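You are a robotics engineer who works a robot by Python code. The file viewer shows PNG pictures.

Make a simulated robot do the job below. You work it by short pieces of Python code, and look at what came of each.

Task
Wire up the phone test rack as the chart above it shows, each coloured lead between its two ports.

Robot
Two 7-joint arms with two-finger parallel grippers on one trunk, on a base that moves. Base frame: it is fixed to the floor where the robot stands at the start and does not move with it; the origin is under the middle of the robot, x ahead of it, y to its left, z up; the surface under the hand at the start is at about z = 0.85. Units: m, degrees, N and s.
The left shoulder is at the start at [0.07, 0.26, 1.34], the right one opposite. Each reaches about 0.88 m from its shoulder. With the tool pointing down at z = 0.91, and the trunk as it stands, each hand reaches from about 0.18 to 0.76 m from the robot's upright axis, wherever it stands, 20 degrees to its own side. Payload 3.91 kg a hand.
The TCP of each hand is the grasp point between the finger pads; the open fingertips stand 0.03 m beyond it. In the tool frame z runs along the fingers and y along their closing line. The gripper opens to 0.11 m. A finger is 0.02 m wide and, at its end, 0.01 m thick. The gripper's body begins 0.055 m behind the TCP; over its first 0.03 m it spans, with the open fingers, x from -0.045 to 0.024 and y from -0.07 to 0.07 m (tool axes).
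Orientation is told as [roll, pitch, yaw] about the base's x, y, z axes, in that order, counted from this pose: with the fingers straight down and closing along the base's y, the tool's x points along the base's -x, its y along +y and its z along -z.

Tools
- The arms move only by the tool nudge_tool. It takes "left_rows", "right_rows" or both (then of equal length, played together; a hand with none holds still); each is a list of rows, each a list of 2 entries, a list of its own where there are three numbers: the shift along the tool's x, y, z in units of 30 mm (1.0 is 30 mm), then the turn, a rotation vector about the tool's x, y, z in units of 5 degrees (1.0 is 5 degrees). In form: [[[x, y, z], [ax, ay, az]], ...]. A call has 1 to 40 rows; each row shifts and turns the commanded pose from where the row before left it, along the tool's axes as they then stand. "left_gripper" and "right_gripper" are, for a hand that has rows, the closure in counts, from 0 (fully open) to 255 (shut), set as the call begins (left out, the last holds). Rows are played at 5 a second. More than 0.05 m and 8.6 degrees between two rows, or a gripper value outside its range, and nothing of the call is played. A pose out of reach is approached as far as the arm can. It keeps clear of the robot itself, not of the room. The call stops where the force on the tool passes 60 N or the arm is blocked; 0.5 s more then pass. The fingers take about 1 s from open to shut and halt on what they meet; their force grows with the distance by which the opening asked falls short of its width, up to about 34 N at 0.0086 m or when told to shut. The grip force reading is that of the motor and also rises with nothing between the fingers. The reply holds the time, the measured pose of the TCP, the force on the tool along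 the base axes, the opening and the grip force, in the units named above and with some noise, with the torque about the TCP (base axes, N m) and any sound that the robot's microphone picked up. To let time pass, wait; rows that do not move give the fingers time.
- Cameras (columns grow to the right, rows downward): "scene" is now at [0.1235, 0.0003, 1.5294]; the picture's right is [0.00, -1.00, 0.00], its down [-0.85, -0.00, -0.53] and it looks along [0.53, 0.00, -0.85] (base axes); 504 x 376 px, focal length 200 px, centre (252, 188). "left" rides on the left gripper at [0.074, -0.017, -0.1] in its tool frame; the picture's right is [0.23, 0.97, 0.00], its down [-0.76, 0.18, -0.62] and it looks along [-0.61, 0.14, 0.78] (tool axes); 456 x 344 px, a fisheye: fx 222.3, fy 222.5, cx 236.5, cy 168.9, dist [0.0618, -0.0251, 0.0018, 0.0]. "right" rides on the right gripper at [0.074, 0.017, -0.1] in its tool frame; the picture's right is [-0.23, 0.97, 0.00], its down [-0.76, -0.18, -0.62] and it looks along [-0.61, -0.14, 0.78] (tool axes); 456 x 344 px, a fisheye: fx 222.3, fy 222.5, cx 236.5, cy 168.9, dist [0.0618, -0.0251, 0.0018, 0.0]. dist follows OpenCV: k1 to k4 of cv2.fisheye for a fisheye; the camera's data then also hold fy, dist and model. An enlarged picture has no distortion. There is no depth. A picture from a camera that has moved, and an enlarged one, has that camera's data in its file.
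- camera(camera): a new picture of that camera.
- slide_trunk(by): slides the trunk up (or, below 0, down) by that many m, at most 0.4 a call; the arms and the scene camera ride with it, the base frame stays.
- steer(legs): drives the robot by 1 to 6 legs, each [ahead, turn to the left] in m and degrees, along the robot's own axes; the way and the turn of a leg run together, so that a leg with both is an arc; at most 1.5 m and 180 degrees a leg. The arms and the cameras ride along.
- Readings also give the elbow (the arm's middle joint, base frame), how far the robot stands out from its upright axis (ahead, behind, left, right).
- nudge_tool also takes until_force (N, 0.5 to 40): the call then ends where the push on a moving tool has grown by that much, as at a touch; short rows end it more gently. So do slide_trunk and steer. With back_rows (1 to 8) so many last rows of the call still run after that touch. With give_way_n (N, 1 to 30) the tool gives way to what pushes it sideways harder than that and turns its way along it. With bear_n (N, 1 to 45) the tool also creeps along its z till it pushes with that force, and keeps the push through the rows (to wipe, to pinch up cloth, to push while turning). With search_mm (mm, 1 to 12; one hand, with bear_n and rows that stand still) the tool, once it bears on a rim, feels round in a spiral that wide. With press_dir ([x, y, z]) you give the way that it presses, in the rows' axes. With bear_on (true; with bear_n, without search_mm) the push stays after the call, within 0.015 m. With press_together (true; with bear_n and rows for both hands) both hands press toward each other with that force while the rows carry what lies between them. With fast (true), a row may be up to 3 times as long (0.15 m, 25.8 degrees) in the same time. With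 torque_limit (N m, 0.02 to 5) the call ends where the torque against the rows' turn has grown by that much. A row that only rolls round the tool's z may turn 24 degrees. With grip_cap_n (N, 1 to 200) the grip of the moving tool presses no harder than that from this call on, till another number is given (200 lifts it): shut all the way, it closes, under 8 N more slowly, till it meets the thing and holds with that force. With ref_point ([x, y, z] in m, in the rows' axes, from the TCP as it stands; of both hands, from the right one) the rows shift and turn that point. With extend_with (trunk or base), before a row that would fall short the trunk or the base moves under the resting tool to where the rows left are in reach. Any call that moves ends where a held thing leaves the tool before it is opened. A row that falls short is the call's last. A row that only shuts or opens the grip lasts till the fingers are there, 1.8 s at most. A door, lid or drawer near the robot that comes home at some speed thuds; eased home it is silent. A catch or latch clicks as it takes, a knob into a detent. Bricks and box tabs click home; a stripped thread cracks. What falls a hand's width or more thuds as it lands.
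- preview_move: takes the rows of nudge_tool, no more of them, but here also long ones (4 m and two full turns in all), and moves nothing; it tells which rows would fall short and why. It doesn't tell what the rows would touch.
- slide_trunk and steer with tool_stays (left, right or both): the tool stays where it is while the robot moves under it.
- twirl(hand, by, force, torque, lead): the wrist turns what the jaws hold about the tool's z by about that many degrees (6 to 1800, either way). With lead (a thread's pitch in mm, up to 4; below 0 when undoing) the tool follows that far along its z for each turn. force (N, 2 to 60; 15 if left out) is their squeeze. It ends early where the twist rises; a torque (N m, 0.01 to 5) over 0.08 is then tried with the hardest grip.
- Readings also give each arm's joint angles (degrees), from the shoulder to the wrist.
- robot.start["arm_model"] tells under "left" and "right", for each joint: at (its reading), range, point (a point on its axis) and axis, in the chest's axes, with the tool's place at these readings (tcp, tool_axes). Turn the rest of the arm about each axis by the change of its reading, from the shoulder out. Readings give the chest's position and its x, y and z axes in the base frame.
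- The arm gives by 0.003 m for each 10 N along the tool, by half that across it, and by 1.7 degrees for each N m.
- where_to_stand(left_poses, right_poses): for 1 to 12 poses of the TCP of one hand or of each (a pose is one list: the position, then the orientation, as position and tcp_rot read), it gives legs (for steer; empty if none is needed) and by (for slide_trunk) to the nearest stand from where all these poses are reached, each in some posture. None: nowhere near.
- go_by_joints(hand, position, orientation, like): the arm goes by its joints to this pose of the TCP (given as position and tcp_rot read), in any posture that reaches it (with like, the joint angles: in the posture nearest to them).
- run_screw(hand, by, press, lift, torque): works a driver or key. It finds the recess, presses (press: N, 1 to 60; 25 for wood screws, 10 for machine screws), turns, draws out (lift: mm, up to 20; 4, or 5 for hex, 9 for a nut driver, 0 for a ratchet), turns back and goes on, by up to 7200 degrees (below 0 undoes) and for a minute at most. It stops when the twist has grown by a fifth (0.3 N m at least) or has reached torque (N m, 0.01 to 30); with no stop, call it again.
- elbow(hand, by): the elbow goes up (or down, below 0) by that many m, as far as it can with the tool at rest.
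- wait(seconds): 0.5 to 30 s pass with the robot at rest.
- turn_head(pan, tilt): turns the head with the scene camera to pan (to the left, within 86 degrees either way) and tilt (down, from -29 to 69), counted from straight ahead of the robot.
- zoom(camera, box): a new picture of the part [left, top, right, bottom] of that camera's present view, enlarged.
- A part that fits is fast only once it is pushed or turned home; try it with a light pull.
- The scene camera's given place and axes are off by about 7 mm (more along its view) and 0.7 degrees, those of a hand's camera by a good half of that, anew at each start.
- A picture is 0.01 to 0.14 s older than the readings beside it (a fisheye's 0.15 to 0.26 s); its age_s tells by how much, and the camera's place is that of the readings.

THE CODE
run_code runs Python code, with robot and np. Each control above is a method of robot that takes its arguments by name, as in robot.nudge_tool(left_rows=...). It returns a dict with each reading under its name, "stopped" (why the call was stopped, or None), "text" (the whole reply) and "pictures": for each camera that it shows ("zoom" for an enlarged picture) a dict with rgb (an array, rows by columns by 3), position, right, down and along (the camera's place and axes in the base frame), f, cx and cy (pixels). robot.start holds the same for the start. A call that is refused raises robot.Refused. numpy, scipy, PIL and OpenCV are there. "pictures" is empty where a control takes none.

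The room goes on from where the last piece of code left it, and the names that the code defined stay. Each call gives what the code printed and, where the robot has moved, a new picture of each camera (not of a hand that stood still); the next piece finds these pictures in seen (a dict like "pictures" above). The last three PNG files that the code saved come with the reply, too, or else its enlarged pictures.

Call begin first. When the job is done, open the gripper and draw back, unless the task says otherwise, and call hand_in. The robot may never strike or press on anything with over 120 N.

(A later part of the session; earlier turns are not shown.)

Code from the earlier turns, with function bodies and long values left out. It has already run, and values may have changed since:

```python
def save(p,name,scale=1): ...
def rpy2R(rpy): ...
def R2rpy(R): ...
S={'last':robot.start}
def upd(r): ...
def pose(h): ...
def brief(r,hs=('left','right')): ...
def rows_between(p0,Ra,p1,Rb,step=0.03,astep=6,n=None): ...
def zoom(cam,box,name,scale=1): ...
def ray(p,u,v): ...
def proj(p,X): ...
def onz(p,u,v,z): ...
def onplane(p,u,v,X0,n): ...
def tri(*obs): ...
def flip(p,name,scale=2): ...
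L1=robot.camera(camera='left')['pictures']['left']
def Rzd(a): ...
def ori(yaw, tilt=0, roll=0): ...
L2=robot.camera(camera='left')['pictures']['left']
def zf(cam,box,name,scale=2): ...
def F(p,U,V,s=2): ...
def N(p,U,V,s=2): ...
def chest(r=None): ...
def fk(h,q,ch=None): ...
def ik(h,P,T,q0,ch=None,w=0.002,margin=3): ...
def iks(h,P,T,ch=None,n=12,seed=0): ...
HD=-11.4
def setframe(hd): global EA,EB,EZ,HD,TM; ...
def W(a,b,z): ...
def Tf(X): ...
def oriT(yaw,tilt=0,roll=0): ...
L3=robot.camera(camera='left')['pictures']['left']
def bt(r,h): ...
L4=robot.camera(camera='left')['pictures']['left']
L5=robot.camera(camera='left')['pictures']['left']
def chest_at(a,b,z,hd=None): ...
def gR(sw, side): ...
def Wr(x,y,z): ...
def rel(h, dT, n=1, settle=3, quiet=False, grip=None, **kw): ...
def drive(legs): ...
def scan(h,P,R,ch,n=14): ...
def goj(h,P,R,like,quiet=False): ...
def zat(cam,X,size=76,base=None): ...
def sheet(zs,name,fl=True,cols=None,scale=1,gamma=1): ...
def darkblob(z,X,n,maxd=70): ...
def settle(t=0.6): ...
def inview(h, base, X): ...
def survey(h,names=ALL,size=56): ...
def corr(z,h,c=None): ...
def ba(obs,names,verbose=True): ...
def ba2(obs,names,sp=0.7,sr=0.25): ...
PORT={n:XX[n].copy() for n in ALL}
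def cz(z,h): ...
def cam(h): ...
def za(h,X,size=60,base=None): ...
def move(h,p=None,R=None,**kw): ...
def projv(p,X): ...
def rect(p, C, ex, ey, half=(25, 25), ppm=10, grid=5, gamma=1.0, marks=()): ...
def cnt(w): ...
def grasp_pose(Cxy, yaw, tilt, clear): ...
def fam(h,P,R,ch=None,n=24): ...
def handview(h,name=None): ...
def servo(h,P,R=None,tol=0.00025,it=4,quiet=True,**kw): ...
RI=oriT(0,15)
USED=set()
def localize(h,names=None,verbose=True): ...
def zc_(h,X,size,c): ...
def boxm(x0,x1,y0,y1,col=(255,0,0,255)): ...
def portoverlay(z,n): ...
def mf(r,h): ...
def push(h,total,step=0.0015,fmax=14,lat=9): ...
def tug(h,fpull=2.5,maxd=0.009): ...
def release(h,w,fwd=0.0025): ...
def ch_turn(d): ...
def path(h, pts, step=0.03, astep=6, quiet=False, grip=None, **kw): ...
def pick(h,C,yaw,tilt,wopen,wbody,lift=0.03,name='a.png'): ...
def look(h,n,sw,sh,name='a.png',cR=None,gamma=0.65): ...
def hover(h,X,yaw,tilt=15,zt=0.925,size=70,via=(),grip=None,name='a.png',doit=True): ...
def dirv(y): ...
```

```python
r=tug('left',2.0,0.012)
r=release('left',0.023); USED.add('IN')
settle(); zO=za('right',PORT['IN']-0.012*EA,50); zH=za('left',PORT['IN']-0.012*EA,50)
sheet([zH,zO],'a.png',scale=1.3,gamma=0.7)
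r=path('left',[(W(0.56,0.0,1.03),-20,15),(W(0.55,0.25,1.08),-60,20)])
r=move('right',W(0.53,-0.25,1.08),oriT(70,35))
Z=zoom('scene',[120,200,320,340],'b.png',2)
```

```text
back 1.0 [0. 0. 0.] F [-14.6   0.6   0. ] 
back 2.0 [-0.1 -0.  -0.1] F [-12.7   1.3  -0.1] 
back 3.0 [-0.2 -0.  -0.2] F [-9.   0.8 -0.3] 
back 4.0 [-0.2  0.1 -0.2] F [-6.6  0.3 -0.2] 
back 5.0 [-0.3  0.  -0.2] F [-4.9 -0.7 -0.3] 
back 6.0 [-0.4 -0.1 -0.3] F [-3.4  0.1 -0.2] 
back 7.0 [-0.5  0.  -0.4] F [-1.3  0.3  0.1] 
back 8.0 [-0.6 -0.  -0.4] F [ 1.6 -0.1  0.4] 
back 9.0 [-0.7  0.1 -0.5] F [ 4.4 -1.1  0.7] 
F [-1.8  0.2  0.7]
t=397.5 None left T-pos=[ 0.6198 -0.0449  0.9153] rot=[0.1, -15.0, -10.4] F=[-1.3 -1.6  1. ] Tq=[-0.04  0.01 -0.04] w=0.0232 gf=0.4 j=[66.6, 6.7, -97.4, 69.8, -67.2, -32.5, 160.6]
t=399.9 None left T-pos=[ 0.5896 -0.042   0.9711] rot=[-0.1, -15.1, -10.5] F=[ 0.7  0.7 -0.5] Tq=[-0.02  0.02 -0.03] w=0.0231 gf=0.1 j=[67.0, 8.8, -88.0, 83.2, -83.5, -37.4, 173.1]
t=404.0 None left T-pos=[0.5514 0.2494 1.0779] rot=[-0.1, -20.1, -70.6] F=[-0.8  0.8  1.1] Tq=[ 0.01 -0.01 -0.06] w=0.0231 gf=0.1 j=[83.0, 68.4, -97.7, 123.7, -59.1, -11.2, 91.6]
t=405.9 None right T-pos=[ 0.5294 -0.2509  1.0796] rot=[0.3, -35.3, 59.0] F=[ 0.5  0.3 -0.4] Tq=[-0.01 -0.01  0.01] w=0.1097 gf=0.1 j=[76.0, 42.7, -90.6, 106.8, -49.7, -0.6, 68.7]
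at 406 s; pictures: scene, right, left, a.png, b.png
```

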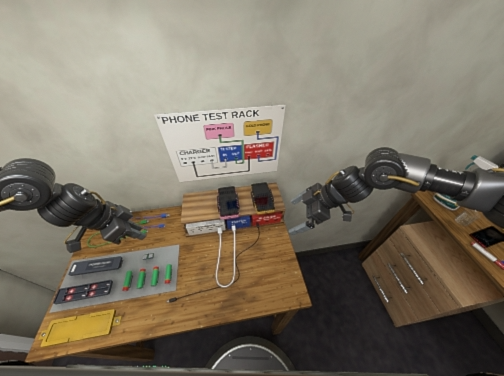

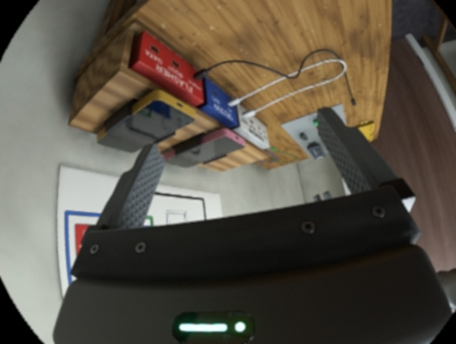

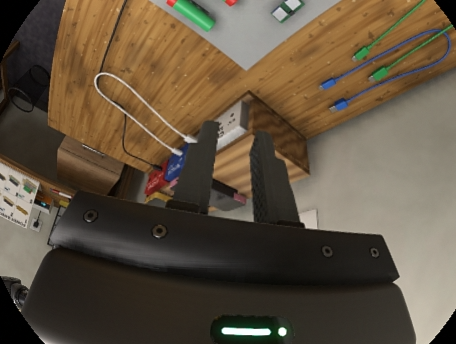

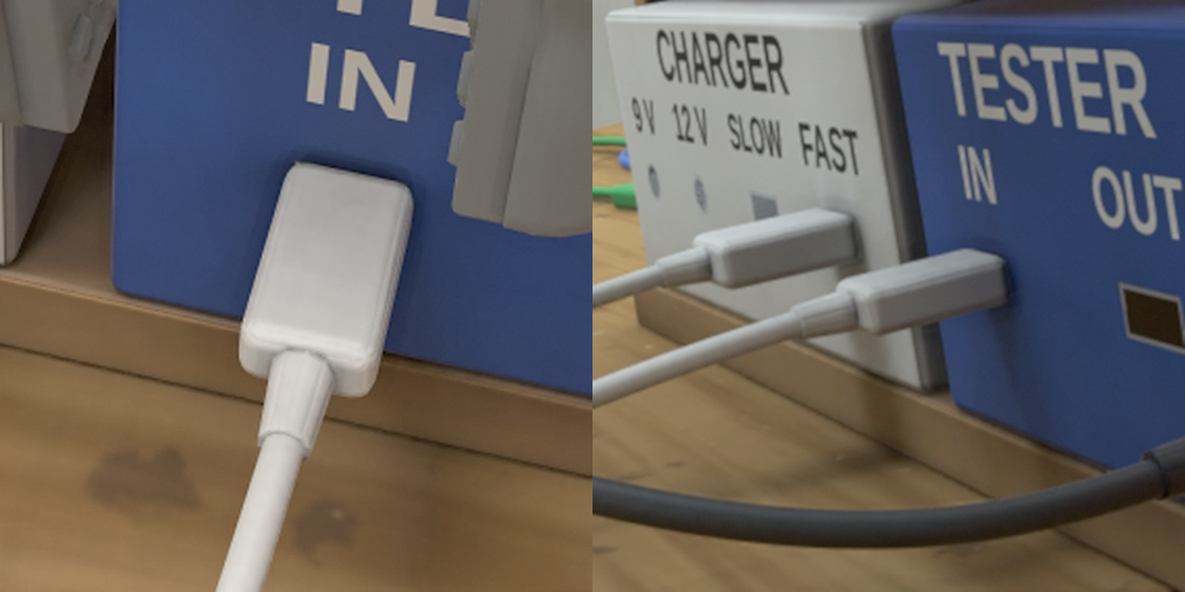

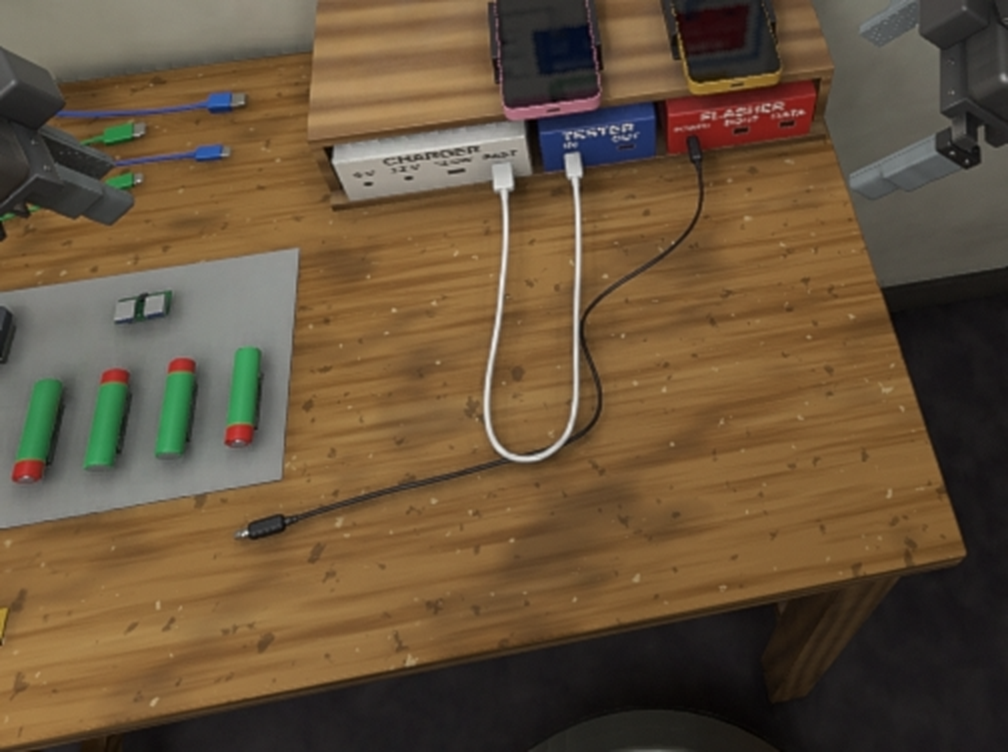

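```python
def hdT(): return S['last']['robot x, y, heading'][2]-HD
def posT(): x,y,_=S['last']['robot x, y, heading']; return Tf([x,y,0])[:2]
print(posT(),hdT())
r=drive([[0,-42-hdT()],[-0.21,0]])
if not r['stopped']: r=drive([[0,-hdT()],[0.075-posT()[0],0]])
print(posT(),hdT())
XR=onz(Z,133,263,0.855); print(Tf(XR),Tf(onz(Z,118,268,0.855)),Tf(onz(Z,148,259.5,0.855)))
for n,h,P,R in (('pickBlk','right',W(0.39,0.18,0.88),oriT(97,15)),('12V','right',W(0.615,0.09,0.915),oriT(0,15)),('obs','left',W(0.548,0.23,0.935),oriT(-80,48))):
    print(' ',n); fam(h,P,R,n=8)
```

```text
[ 0.057  -0.0154] -10.759999999999998
drive None [-0.0721, 0.1472, -53.2] [-0.0963  0.1281  1.4044]
drive None [0.0967, 0.116, -10.7] [0.0772 0.1311 1.4037]
[0.0736 0.1319] -0.05999999999999872
[0.4073 0.1911 0.855 ] [0.4049 0.2102 0.855 ] [0.4078 0.1717 0.855 ]
  pickBlk
     [ 35.   4. -73.  91. -81. -49.  61.] elbow [ 0.37 -0.12  1.1 ]
     [ -6. -19. -16.  96. -53. -96. -29.] elbow [ 0.14 -0.    1.05]
     [ -7. -15. -25.  99. -27. -95. -47.] elbow [ 0.13 -0.02  1.04]
  12V
     [ 65.   5. -97.  73. -67. -34. 153.] elbow [ 0.49 -0.13  1.24]
     [ 23.  -4. -29.  81. -24. -89.  54.] elbow [ 0.32 -0.09  1.07]
  obs
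     [ 80. -16. 144.  87.  79. -26. 104.] elbow [0.5  0.3  1.31]
     [ 56.  38. -97.  95. -22.  -1.  50.] elbow [0.4  0.6  1.22]
     [ 19.  15. -13.  87. -81. -27.  20.] elbow [0.29 0.48 1.07]
at 414 s; pictures: scene, right, left
```

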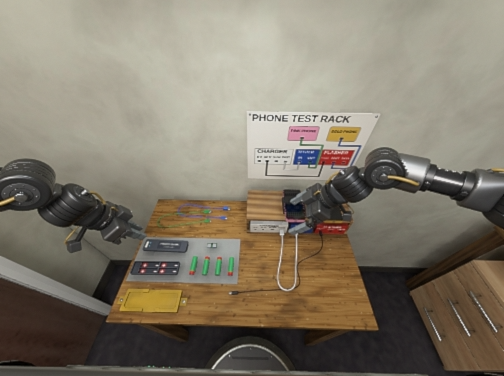

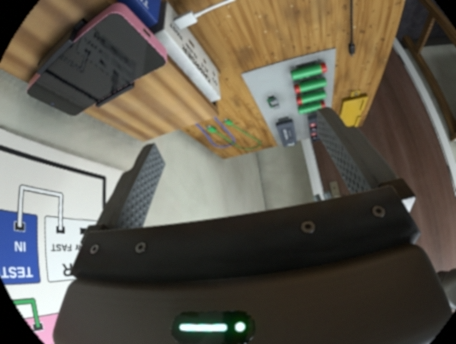

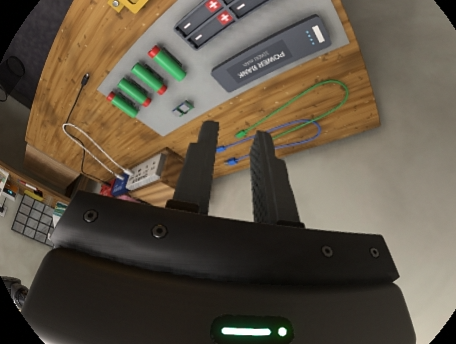

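```python
z=hover('right',XR,97,via=[(W(0.47,0.05,1.05),85,20)],grip=cnt(0.028))
```

```text
t=416.8 None right T-pos=[0.4053 0.1826 0.926 ] rot=[-0.4, -15.0, 86.5] F=[-0.4  0.8  0.1] Tq=[-0.06  0.02  0.03] w=0.0278 gf=0.0 j=[64.8, 1.2, -106.8, 100.1, -60.5, -27.8, 84.7]
centre [0.4073 0.1911 0.855 ]
at 417 s; pictures: scene, right, a.png
```

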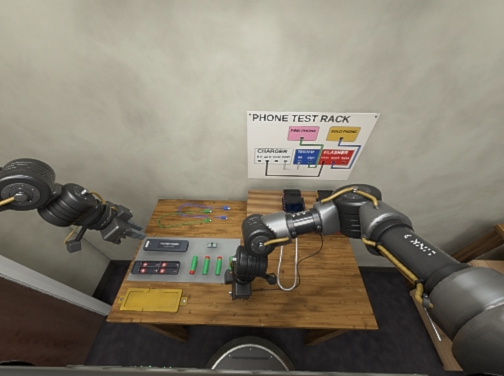

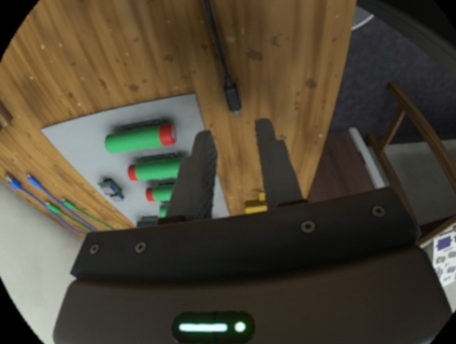

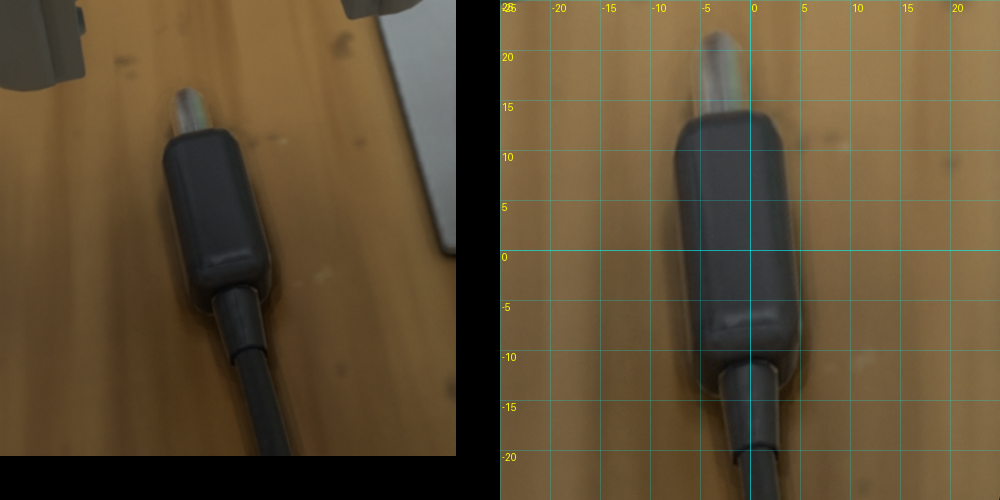

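```python
print('mat corner',Tf(onz(*F(z,443,252,1),0.851)))
yw=95.4; C=XR+W(-0.0013,0.0,0)-0.0013*dirv(yw)
gp=pick('right',C,yw,15,0.021,0.011)
```

```text
mat corner [0.4353 0.1839 0.851 ]
t=421.6 None right T-pos=[0.4071 0.1827 0.8861] rot=[-0.4, -15.4, 85.1] F=[-0.3  1.  -0.3] Tq=[0.03 0.02 0.  ] w=0.0208 gf=0.0 j=[60.3, 1.8, -108.6, 94.4, -55.1, -29.4, 78.3]
touch: low corner z 0.8494 [-0.  -0.7  0.7]
t=428.2 None right T-pos=[0.4064 0.1812 0.8827] rot=[-0.4, -15.3, 85.0] F=[0.7 0.1 0.4] Tq=[-0.03  0.01 -0.01] w=0.0097 gf=34.1 j=[60.0, 1.8, -108.7, 93.6, -54.7, -29.3, 77.5]
t=430.5 None right T-pos=[0.4061 0.1816 0.9128] rot=[-0.4, -15.3, 85.1] F=[-0.7  0.3 -0.9] Tq=[-0.01  0.01 -0.01] w=0.0097 gf=34.0 j=[62.5, 1.9, -106.5, 98.5, -59.3, -29.2, 82.9]
TCP over desk at grasp 0.0327 TCP-C [ 0.0003 -0.0087  0.0327]
at 431 s; pictures: scene, right, a.png
```

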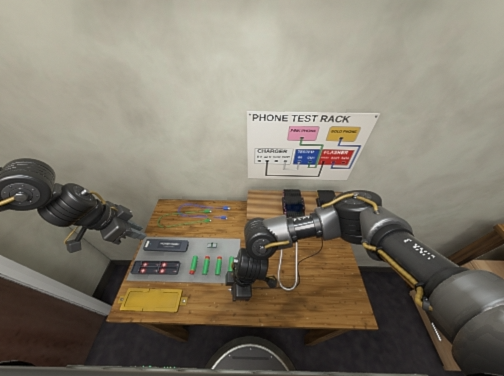

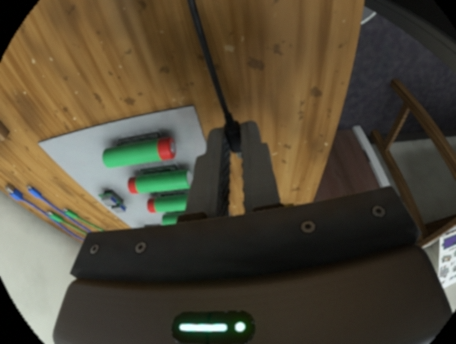

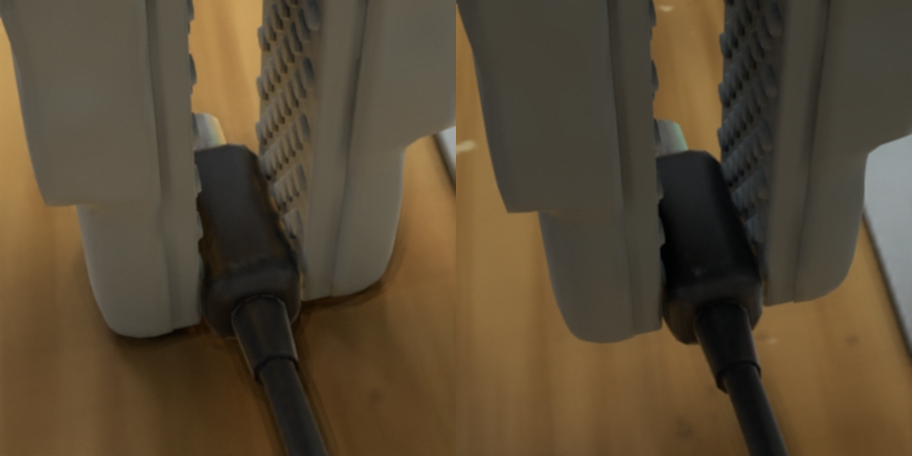

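```python
r=path('right',[(W(0.45,0.15,0.945),65,15),(W(0.52,0.11,0.945),25,15),(W(0.575,0.09,0.925),0,15)],step=0.02)
r=move('left',W(0.545,0.27,1.02),oriT(-80,48),grip=0)
r=move('left',W(0.548,0.235,0.94),oriT(-80,48),step=0.02)
r=move('right',W(0.601,0.0899,0.9127),RI,step=0.007)
zH,zO,cH,cO=look('right','v12',0.0055,0.0055)
```

```text
t=435.2 None right T-pos=[0.5736 0.0892 0.9235] rot=[-0.2, -14.8, -10.9] F=[-0.5 -0.1 -0.2] Tq=[ 0.   -0.01  0.01] w=0.0097 gf=34.3 j=[62.5, 6.7, -92.7, 81.4, -74.3, -40.2, 160.5]
t=437.5 None left T-pos=[0.5444 0.2696 1.02  ] rot=[0.1, -47.7, -90.6] F=[-0.5  0.5 -0.5] Tq=[0.01 0.   0.01] w=0.11 gf=0.0 j=[64.2, 47.5, -95.2, 107.7, -28.4, -0.2, 57.4]
t=439.1 None left T-pos=[0.5473 0.2343 0.9397] rot=[-0.2, -48.3, -90.3] F=[-0.7 -1.1  0. ] Tq=[ 0.01  0.05 -0.02] w=0.11 gf=0.1 j=[56.9, 39.0, -98.0, 95.6, -21.3, 0.4, 51.0]
t=440.7 None right T-pos=[0.6011 0.0902 0.9128] rot=[0.2, -15.3, -10.9] F=[0.6 0.8 0.9] Tq=[-0.02 -0.01  0.  ] w=0.0097 gf=34.1 j=[63.3, 6.0, -94.0, 75.0, -68.3, -37.6, 153.3]
right loc ['OUT'] [-0.22  0.07 -0.06  0.   -0.04 -0.05] res [0. 0.]
left loc ['v9', 'v12'] [ 0.3   0.05 -0.18  0.06 -0.09  0.01] res [ 0.06 -0.05 -0.06  0.05]
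at 441 s; pictures: scene, right, left, a.png
```

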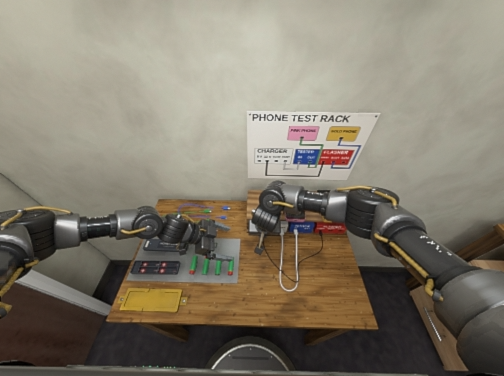

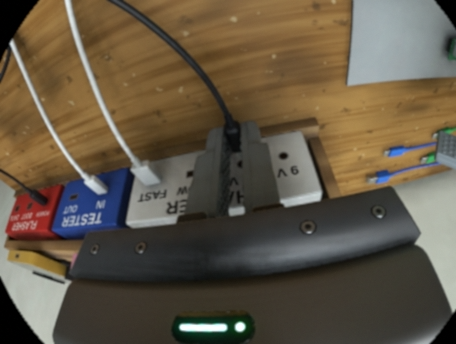

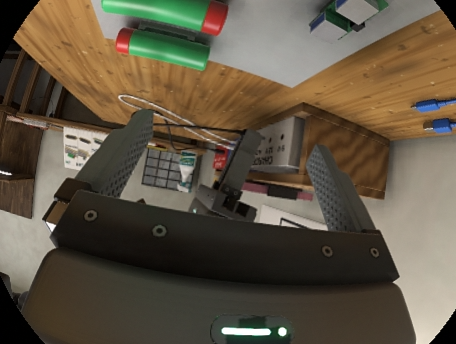

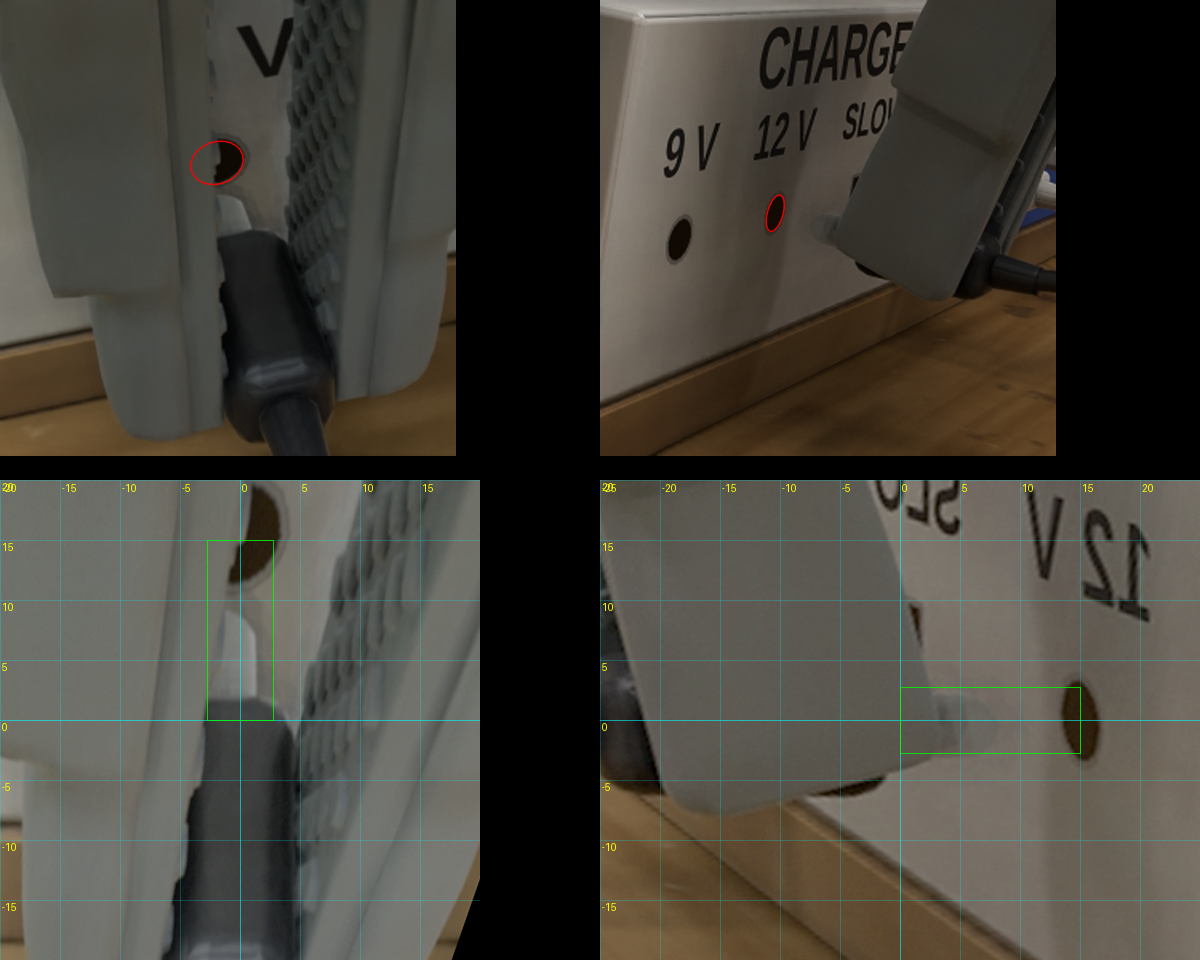

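```python
r=rel('right',[0.0048,-0.0014,0.0004],n=2,settle=4)
zH,zO,cH,cO=look('right','v12',0.0055,0.0055)
```

```text
t=442.5 None right T-pos=[0.6056 0.0893 0.9139] rot=[0.2, -15.3, -10.9] F=[ 0.4 -0.4 -0.7] Tq=[-0.04  0.01  0.01] w=0.0097 gf=34.0 j=[63.5, 6.0, -93.9, 74.0, -67.9, -37.1, 152.4]
right loc ['OUT'] [ 0.89 -0.21  0.21 -0.01  0.14  0.21] res [-0.   -0.01]
left loc ['v9', 'v12'] [ 0.18 -0.03 -0.1   0.05 -0.07  0.01] res [ 0.03 -0.04 -0.03  0.03]
at 443 s; pictures: scene, right, a.png
```

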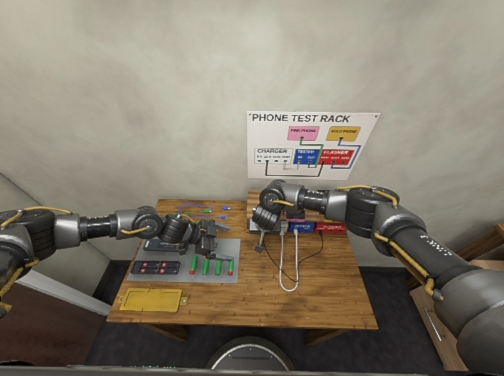

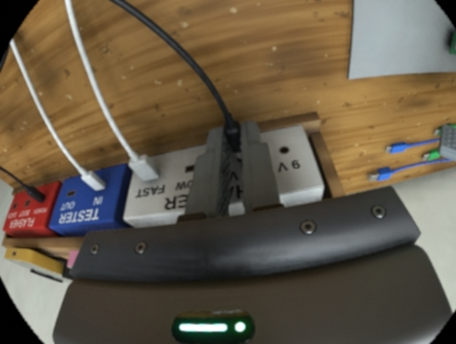

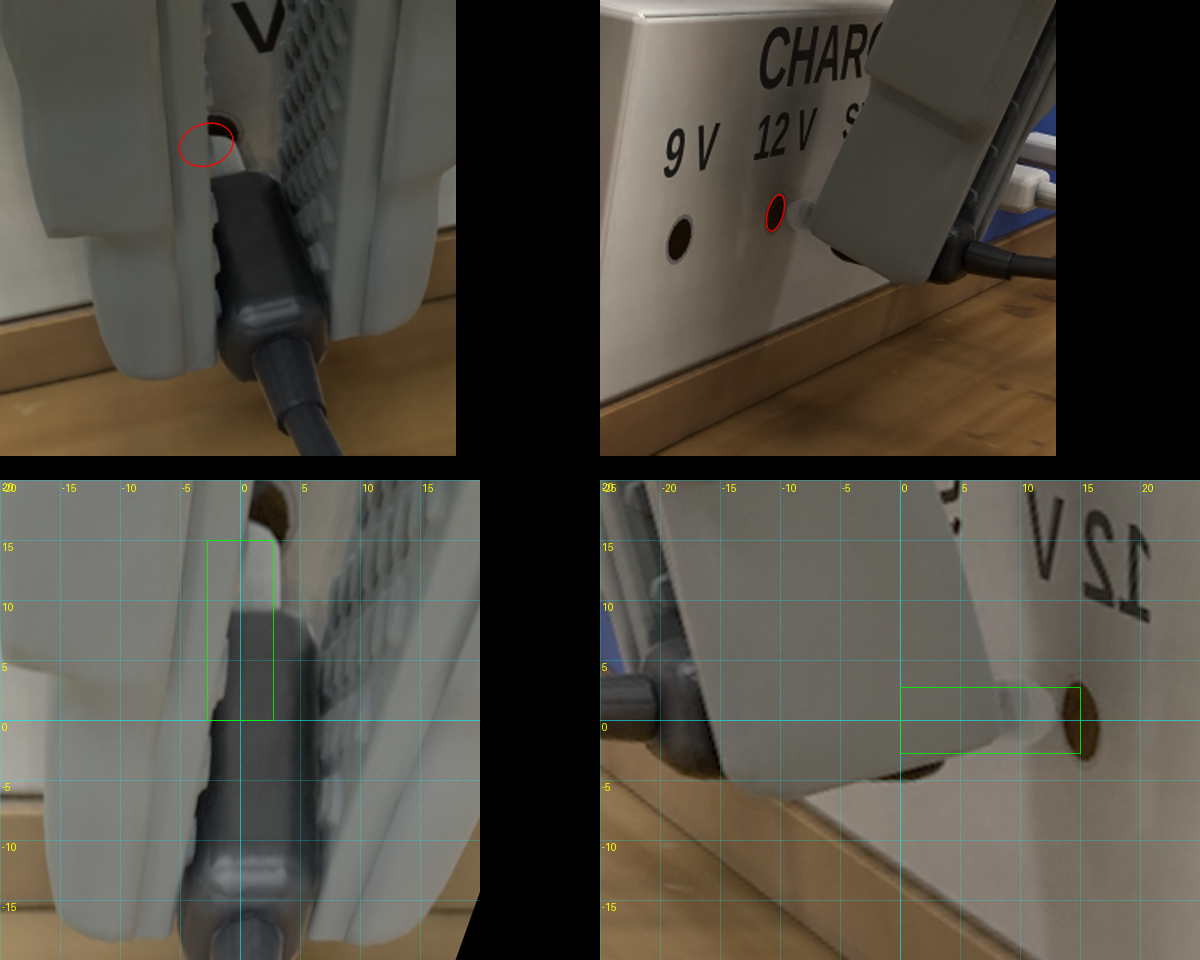

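```python
r=rel('right',[0,-0.0003,-0.00065],settle=3,quiet=True)
r=push('right',0.0195)
zH,zO,cH,cO=look('right','v12',0.0055,0.0055)
```

```text
cmd 1.5 [ 2.  -0.3 -2.4] F [ 0.1 -0.3 -0.3]  []
cmd 3.0 [ 4.1  0.2 -0.4] F [0.3 0.2 0.1]  []
cmd 4.5 [ 5.1  0.  -1.2] F [-1.  -1.2 -0.4]  []
cmd 6.0 [ 6.  -0.9 -1.4] F [-2.8 -0.7  0. ]  []
cmd 7.5 [ 7.4  1.  -1. ] F [-4.  -0.7  0.3]  []
cmd 9.0 [ 7.6 -0.1 -0.1] F [-5.3 -0.8  0.1]  []
cmd 10.5 [ 8.1  0.  -0.1] F [-6.3 -1.   0.7]  []
cmd 12.0 [ 8.8 -1.1 -1.7] F [-8.5 -1.1  0.6]  []
cmd 13.5 [ 9.3 -1.1 -1.6] F [-9.7 -1.3  0.9]  []
cmd 15.0 [12.  -0.1  0.2] F [-8.2 -0.8  0.7]  [('heard', 'snap')]
cmd 16.5 [11.9 -1.3 -1.5] F [-7.8 -1.2  0.6]  []
cmd 18.0 [12.2 -1.4 -1.4] F [-10.3  -1.6   1.2]  []
cmd 19.5 [12.3 -1.4 -1.4] F [-14.1  -1.7   1.4]  []
right loc ['v9', 'OUT'] [ 0.9   0.26  0.15  0.02  0.13 -0.03] res [ 0.   -0.01 -0.    0.  ]
left loc ['v9'] [-0.24 -0.36  0.01  0.09 -0.06  0.07] res [-0.01  0.  ]
at 456 s; pictures: scene, right, a.png
```

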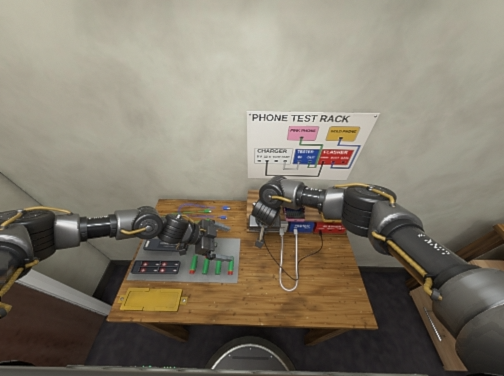

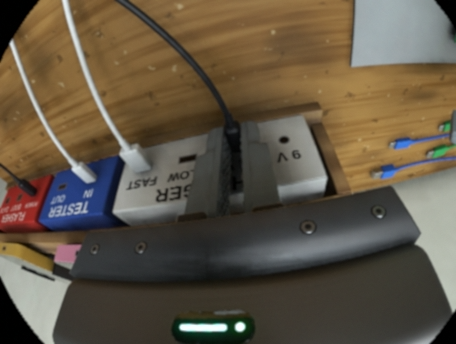

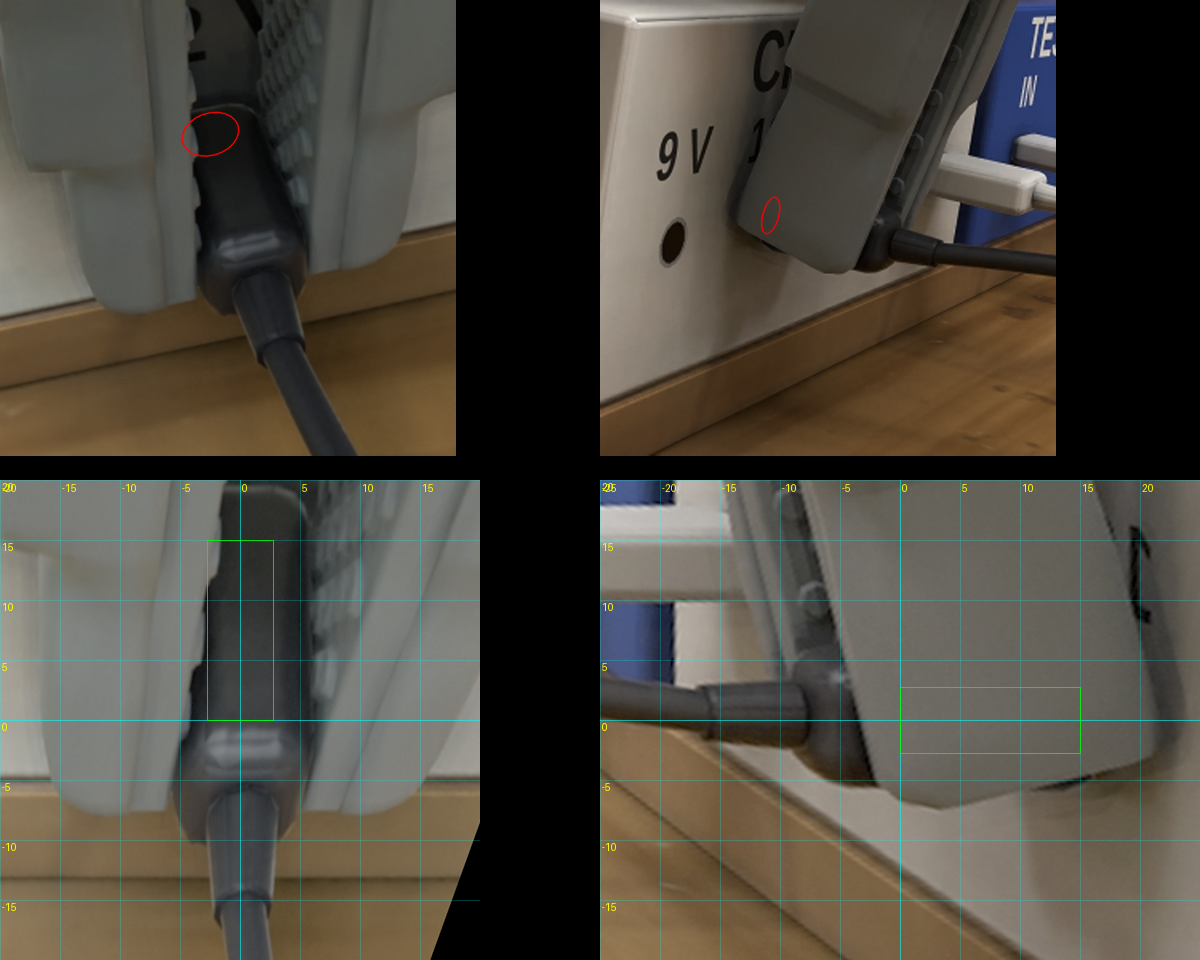

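```python
r=tug('right',1.5,0.012)
r=release('right',0.023); USED.add('v12')
settle(); zO=za('left',PORT['v12']-0.012*EA,50); zH=za('right',PORT['v12']-0.012*EA,50)
sheet([zH,zO],'a.png',scale=1.3,gamma=0.7)
r=path('right',[(W(0.55,0.05,1.03),20,15),(W(0.5,-0.15,1.08),60,25)])
r=move('left',W(0.55,0.27,1.02),oriT(-85,35))
r=move('left',W(0.70,0.31,1.0),oriT(-90,5))
settle(); LG=cam('left'); flip(LG,'b.png')
Z=zoom('scene',[150,185,350,325],'c.png',2)
```

```text
back 1.0 [0. 0. 0.] F [-12.6  -1.7   1. ] 
back 2.0 [-0.1 -0.   0. ] F [-10.7  -1.3   0.9] 
back 3.0 [-0.1  0.1 -0.1] F [-8.1 -1.4  0.6] 
back 4.0 [-0.1  0.1 -0.1] F [-6.4 -1.2  0.6] 
back 5.0 [-0.2  0.1 -0.1] F [-4.5 -0.8  0.6] 
back 6.0 [-0.2  0.1 -0.2] F [-2.7 -0.2  0.5] 
back 7.0 [-0.3  0.  -0.2] F [-0.7 -0.3 -0.2] 
back 8.0 [-0.4  0.  -0.3] F [ 2.1 -0.2  0.6] 
F [-2.2 -0.3  0.8]
t=468.0 None right T-pos=[0.6197 0.0899 0.9133] rot=[0.2, -14.9, -10.8] F=[-1.1  0.8  0.4] Tq=[ 0.03  0.07 -0.01] w=0.0227 gf=0.0 j=[63.9, 5.2, -93.4, 70.2, -66.8, -35.3, 148.9]
t=471.2 None right T-pos=[0.5786 0.0893 0.9886] rot=[0.1, -14.9, -10.8] F=[ 1.  -0.3  0.7] Tq=[-0.03 -0.01 -0.05] w=0.0227 gf=0.0 j=[73.0, 6.9, -96.9, 90.4, -79.0, -31.8, 172.6]
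t=475.0 None right T-pos=[ 0.4993 -0.15    1.0778] rot=[0.1, -25.1, 49.4] F=[-0.  -0.9  0. ] Tq=[-0.01 -0.03 -0.01] w=0.0227 gf=0.1 j=[80.4, 63.3, -97.3, 127.9, -54.0, -13.3, 87.7]
t=476.2 None left T-pos=[0.553  0.2691 1.0207] rot=[0.2, -35.1, -96.4] F=[-0.3 -0.1 -0.3] Tq=[ 0.02 -0.01  0.  ] w=0.11 gf=0.2 j=[73.5, 41.3, -99.6, 106.1, -41.2, -2.2, 61.7]
t=478.1 None left T-pos=[0.6974 0.3119 0.9995] rot=[-0.2, -4.9, -100.7] F=[-0.9  0.1  0.1] Tq=[ 0.02 -0.01  0.02] w=0.11 gf=0.2 j=[84.0, 13.6, -113.0, 58.6, -62.5, 10.7, 48.1]
at 479 s; pictures: scene, right, left, a.png, b.png, c.png
```

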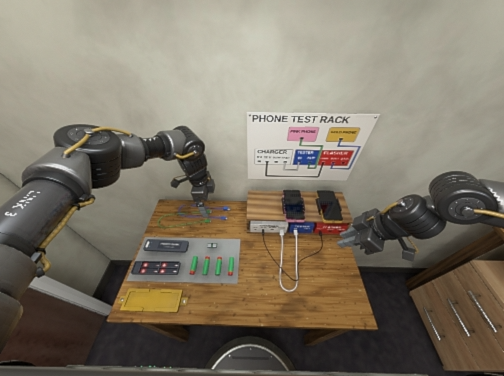

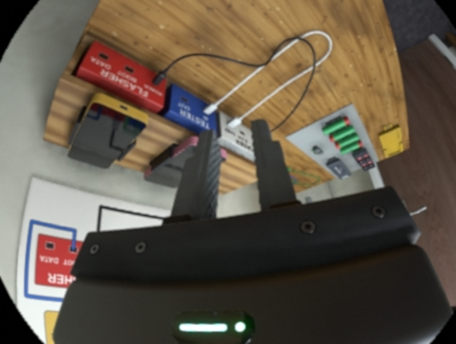

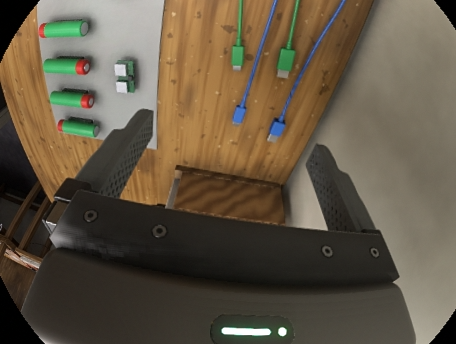

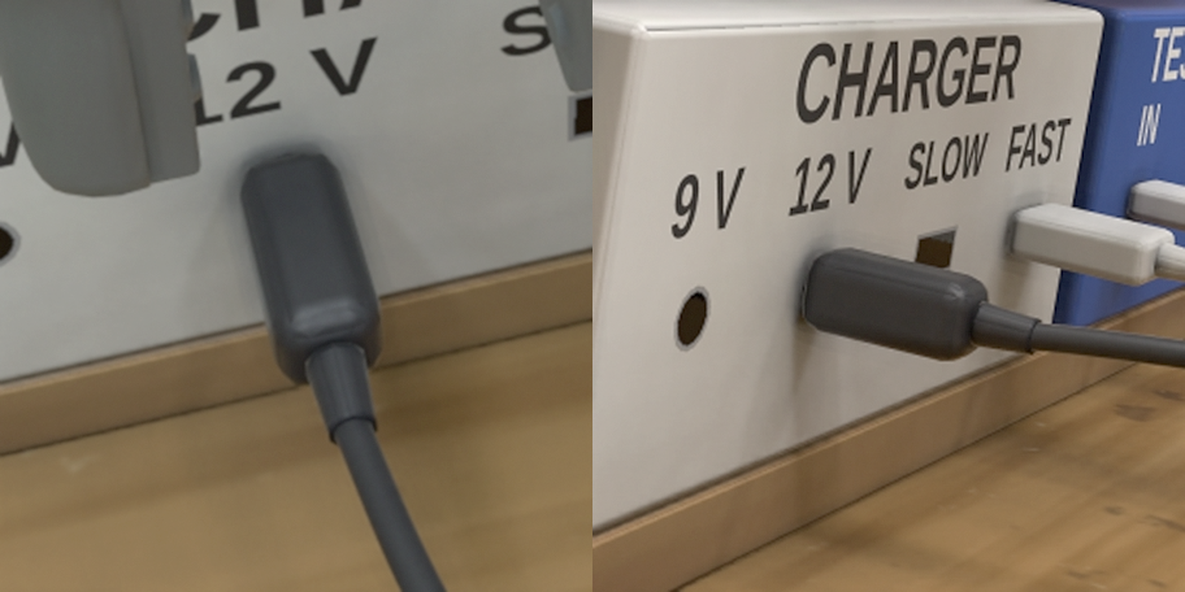

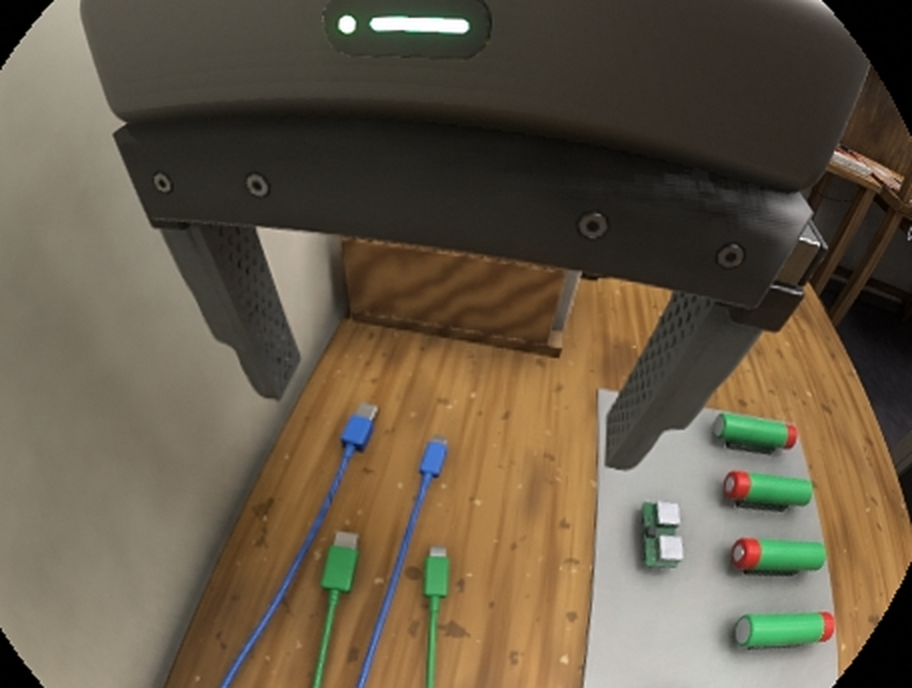

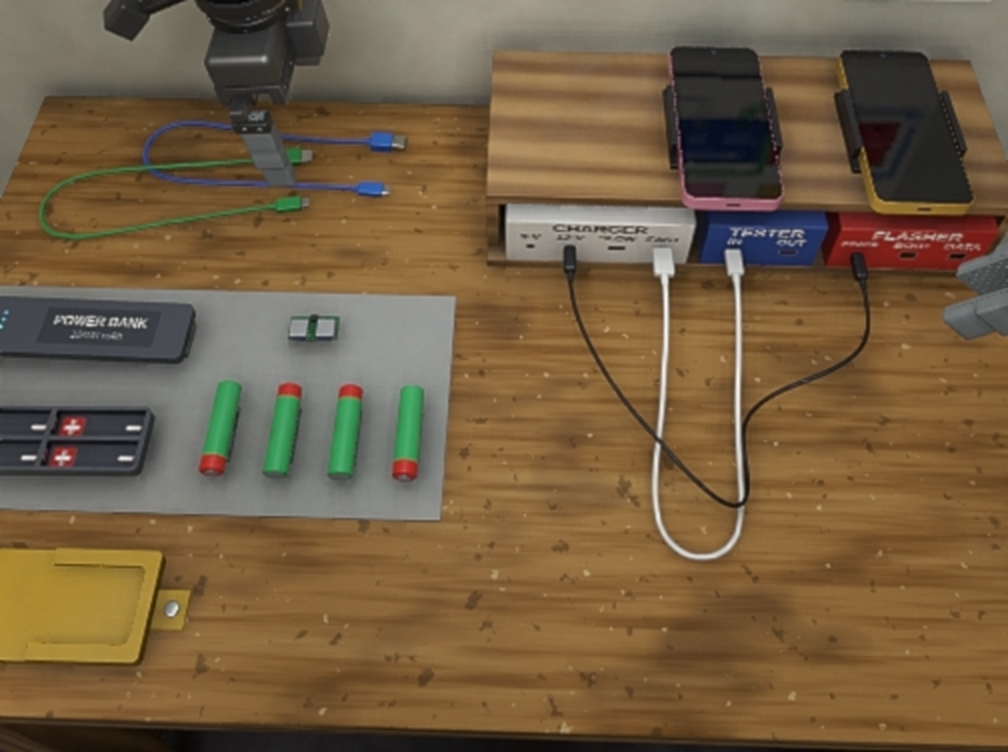

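```python
PL={n:onz(*F(LG,u,v),0.857) for n,(u,v) in dict(bB=(357,432),bC=(433,459),gA=(340,567),gC=(437,575)).items()}
for n in PL: print(n,Tf(PL[n]))
print('desk back edge',Tf(onz(*F(LG,347,321),0.85)),Tf(onz(*F(LG,168,680),0.85)))
zs=[za('left',PL[n],46,LG) for n in ('bB','bC','gA','gC')]
sheet(zs,'a.png',cols=2)
S3=robot.camera(camera='scene')['pictures']['scene']
Zc=zoom('scene',[235,100,395,190],'b.png',2)
Zg=zoom('scene',[150,195,240,235],'c.png',2)
```

```text
bB [0.7608 0.257  0.857 ]
bC [0.7104 0.2638 0.857 ]
gA [0.7422 0.3405 0.857 ]
gC [0.6923 0.3315 0.857 ]
desk back edge [0.807  0.1559 0.85  ] [0.8113 0.4325 0.85  ]
at 479 s; pictures: a.png, b.png, c.png
```

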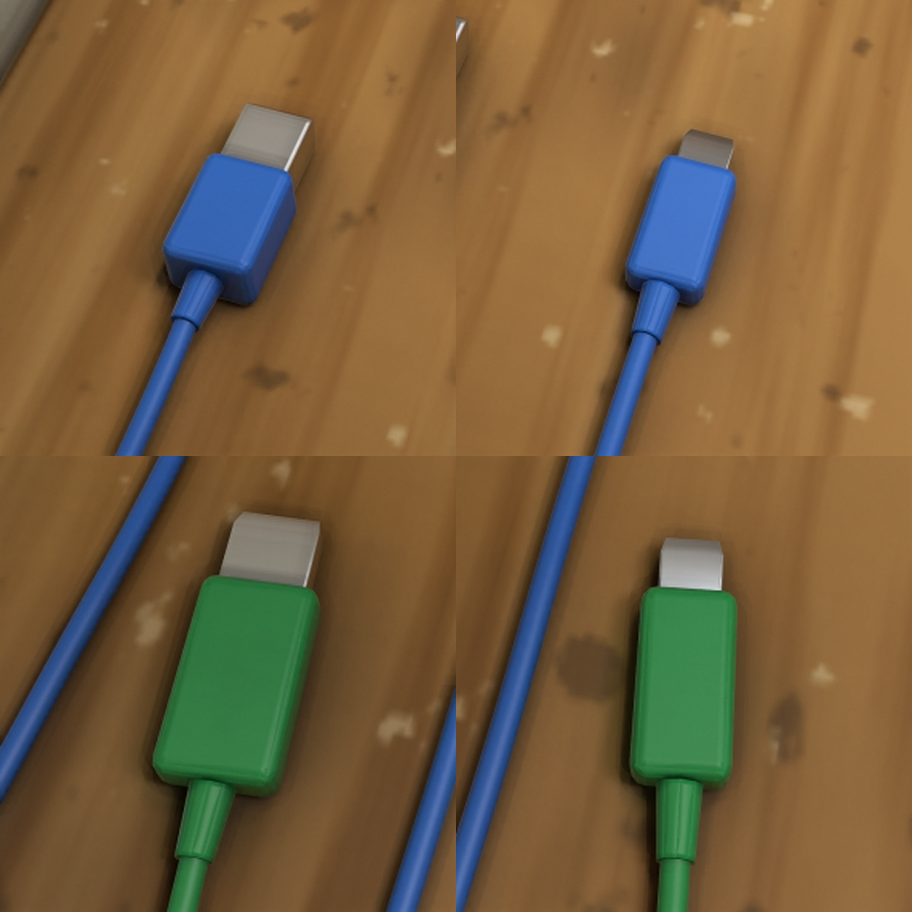

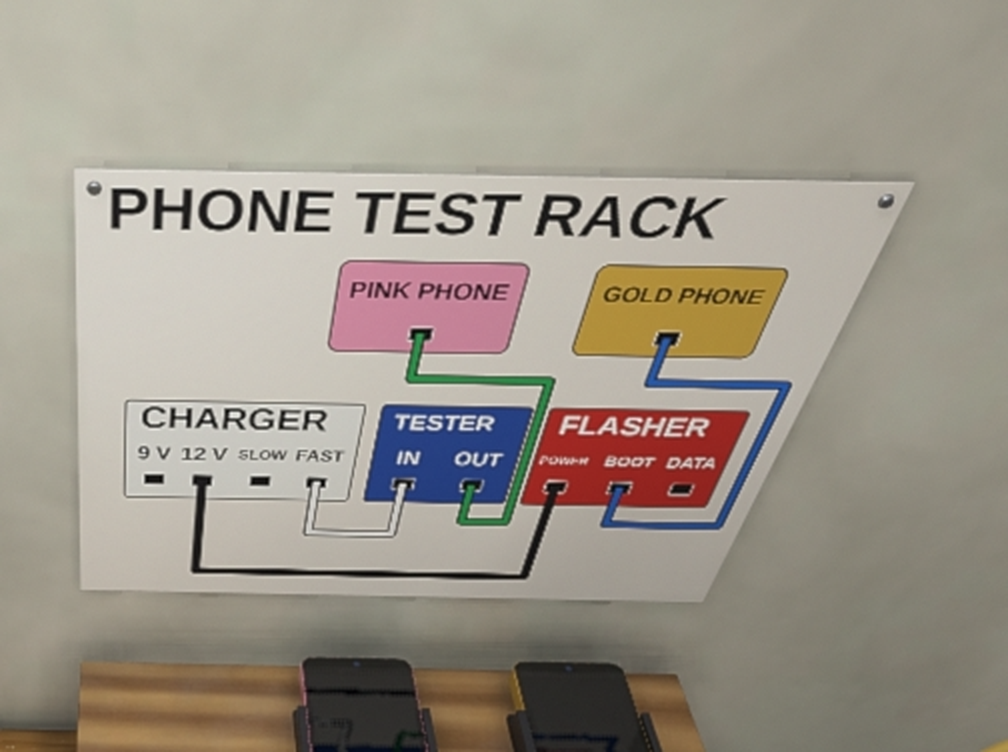

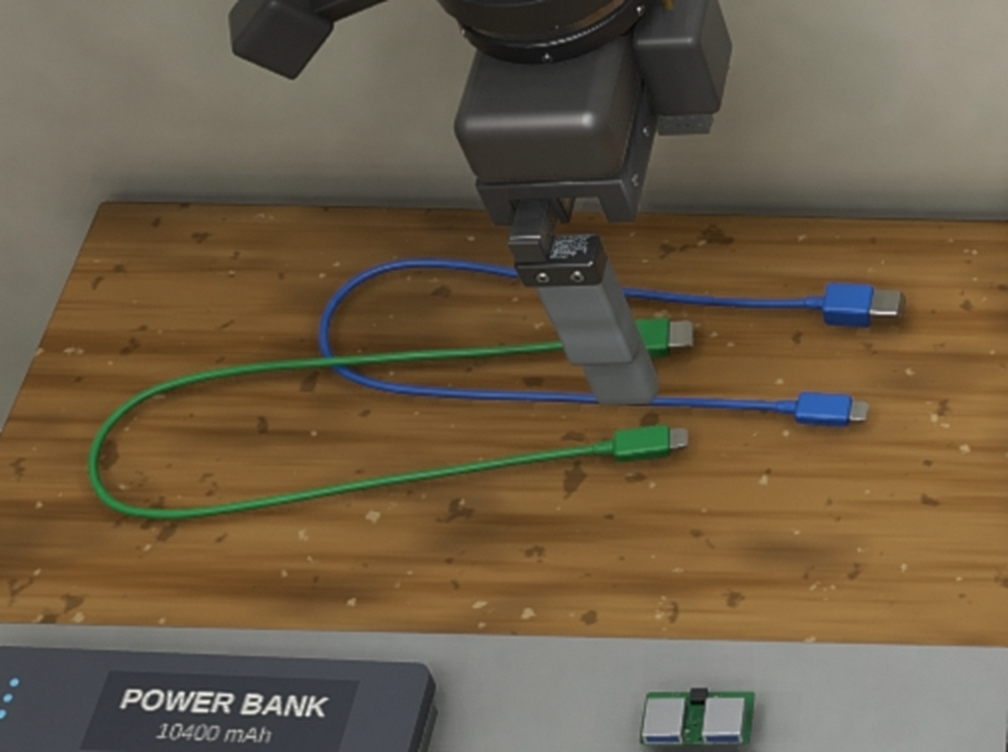

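```python
X_,e=tri(N(Zc,80,589),F(L3,152,467),F(L2,264,437),F(L4,109,452),F(L5,139,464)); print(Tf(X_),e)
X_,e=tri(F(L3,152,467),F(L2,264,437),F(L4,109,452),F(L1,298,287)); print(Tf(X_),e)
print(Tf(onz(*N(Zg,101,203),0.85)))
for n,h,P,R in (('gA','left',W(0.742,0.345,0.88),oriT(-90,15)),('bB','left',W(0.76,0.26,0.88),oriT(-90,15)),('hi','left',W(0.70,0.35,1.38),oriT(-90,15)),('hi2','left',W(0.6,0.25,1.38),oriT(-90,15)),('hi3','left',W(0.45,0.05,1.38),oriT(-60,15))):
    print(' ',n); fam(h,P,R,n=6)
```

```text
[0.8122 0.1541 1.0029] [6.5, 2.2, 3.3, 1.2, 2.4]
[0.8118 0.1559 1.0055] [0.2, 1.9, 2.0, 1.3]
[0.8135 0.582  0.85  ]
  gA
  bB
  hi
     [ 130.   17. -134.   68.  -60.   56.   55.] elbow [0.44 0.48 1.63]
     [ 123.   18. -119.   60.  -81.   48.   41.] elbow [0.46 0.48 1.6 ]
  hi2
     [ 126.   23. -103.   94.  -72.   37.   78.] elbow [0.44 0.51 1.61]
  hi3
at 479 s; pictures: none, as the robot has not moved
```

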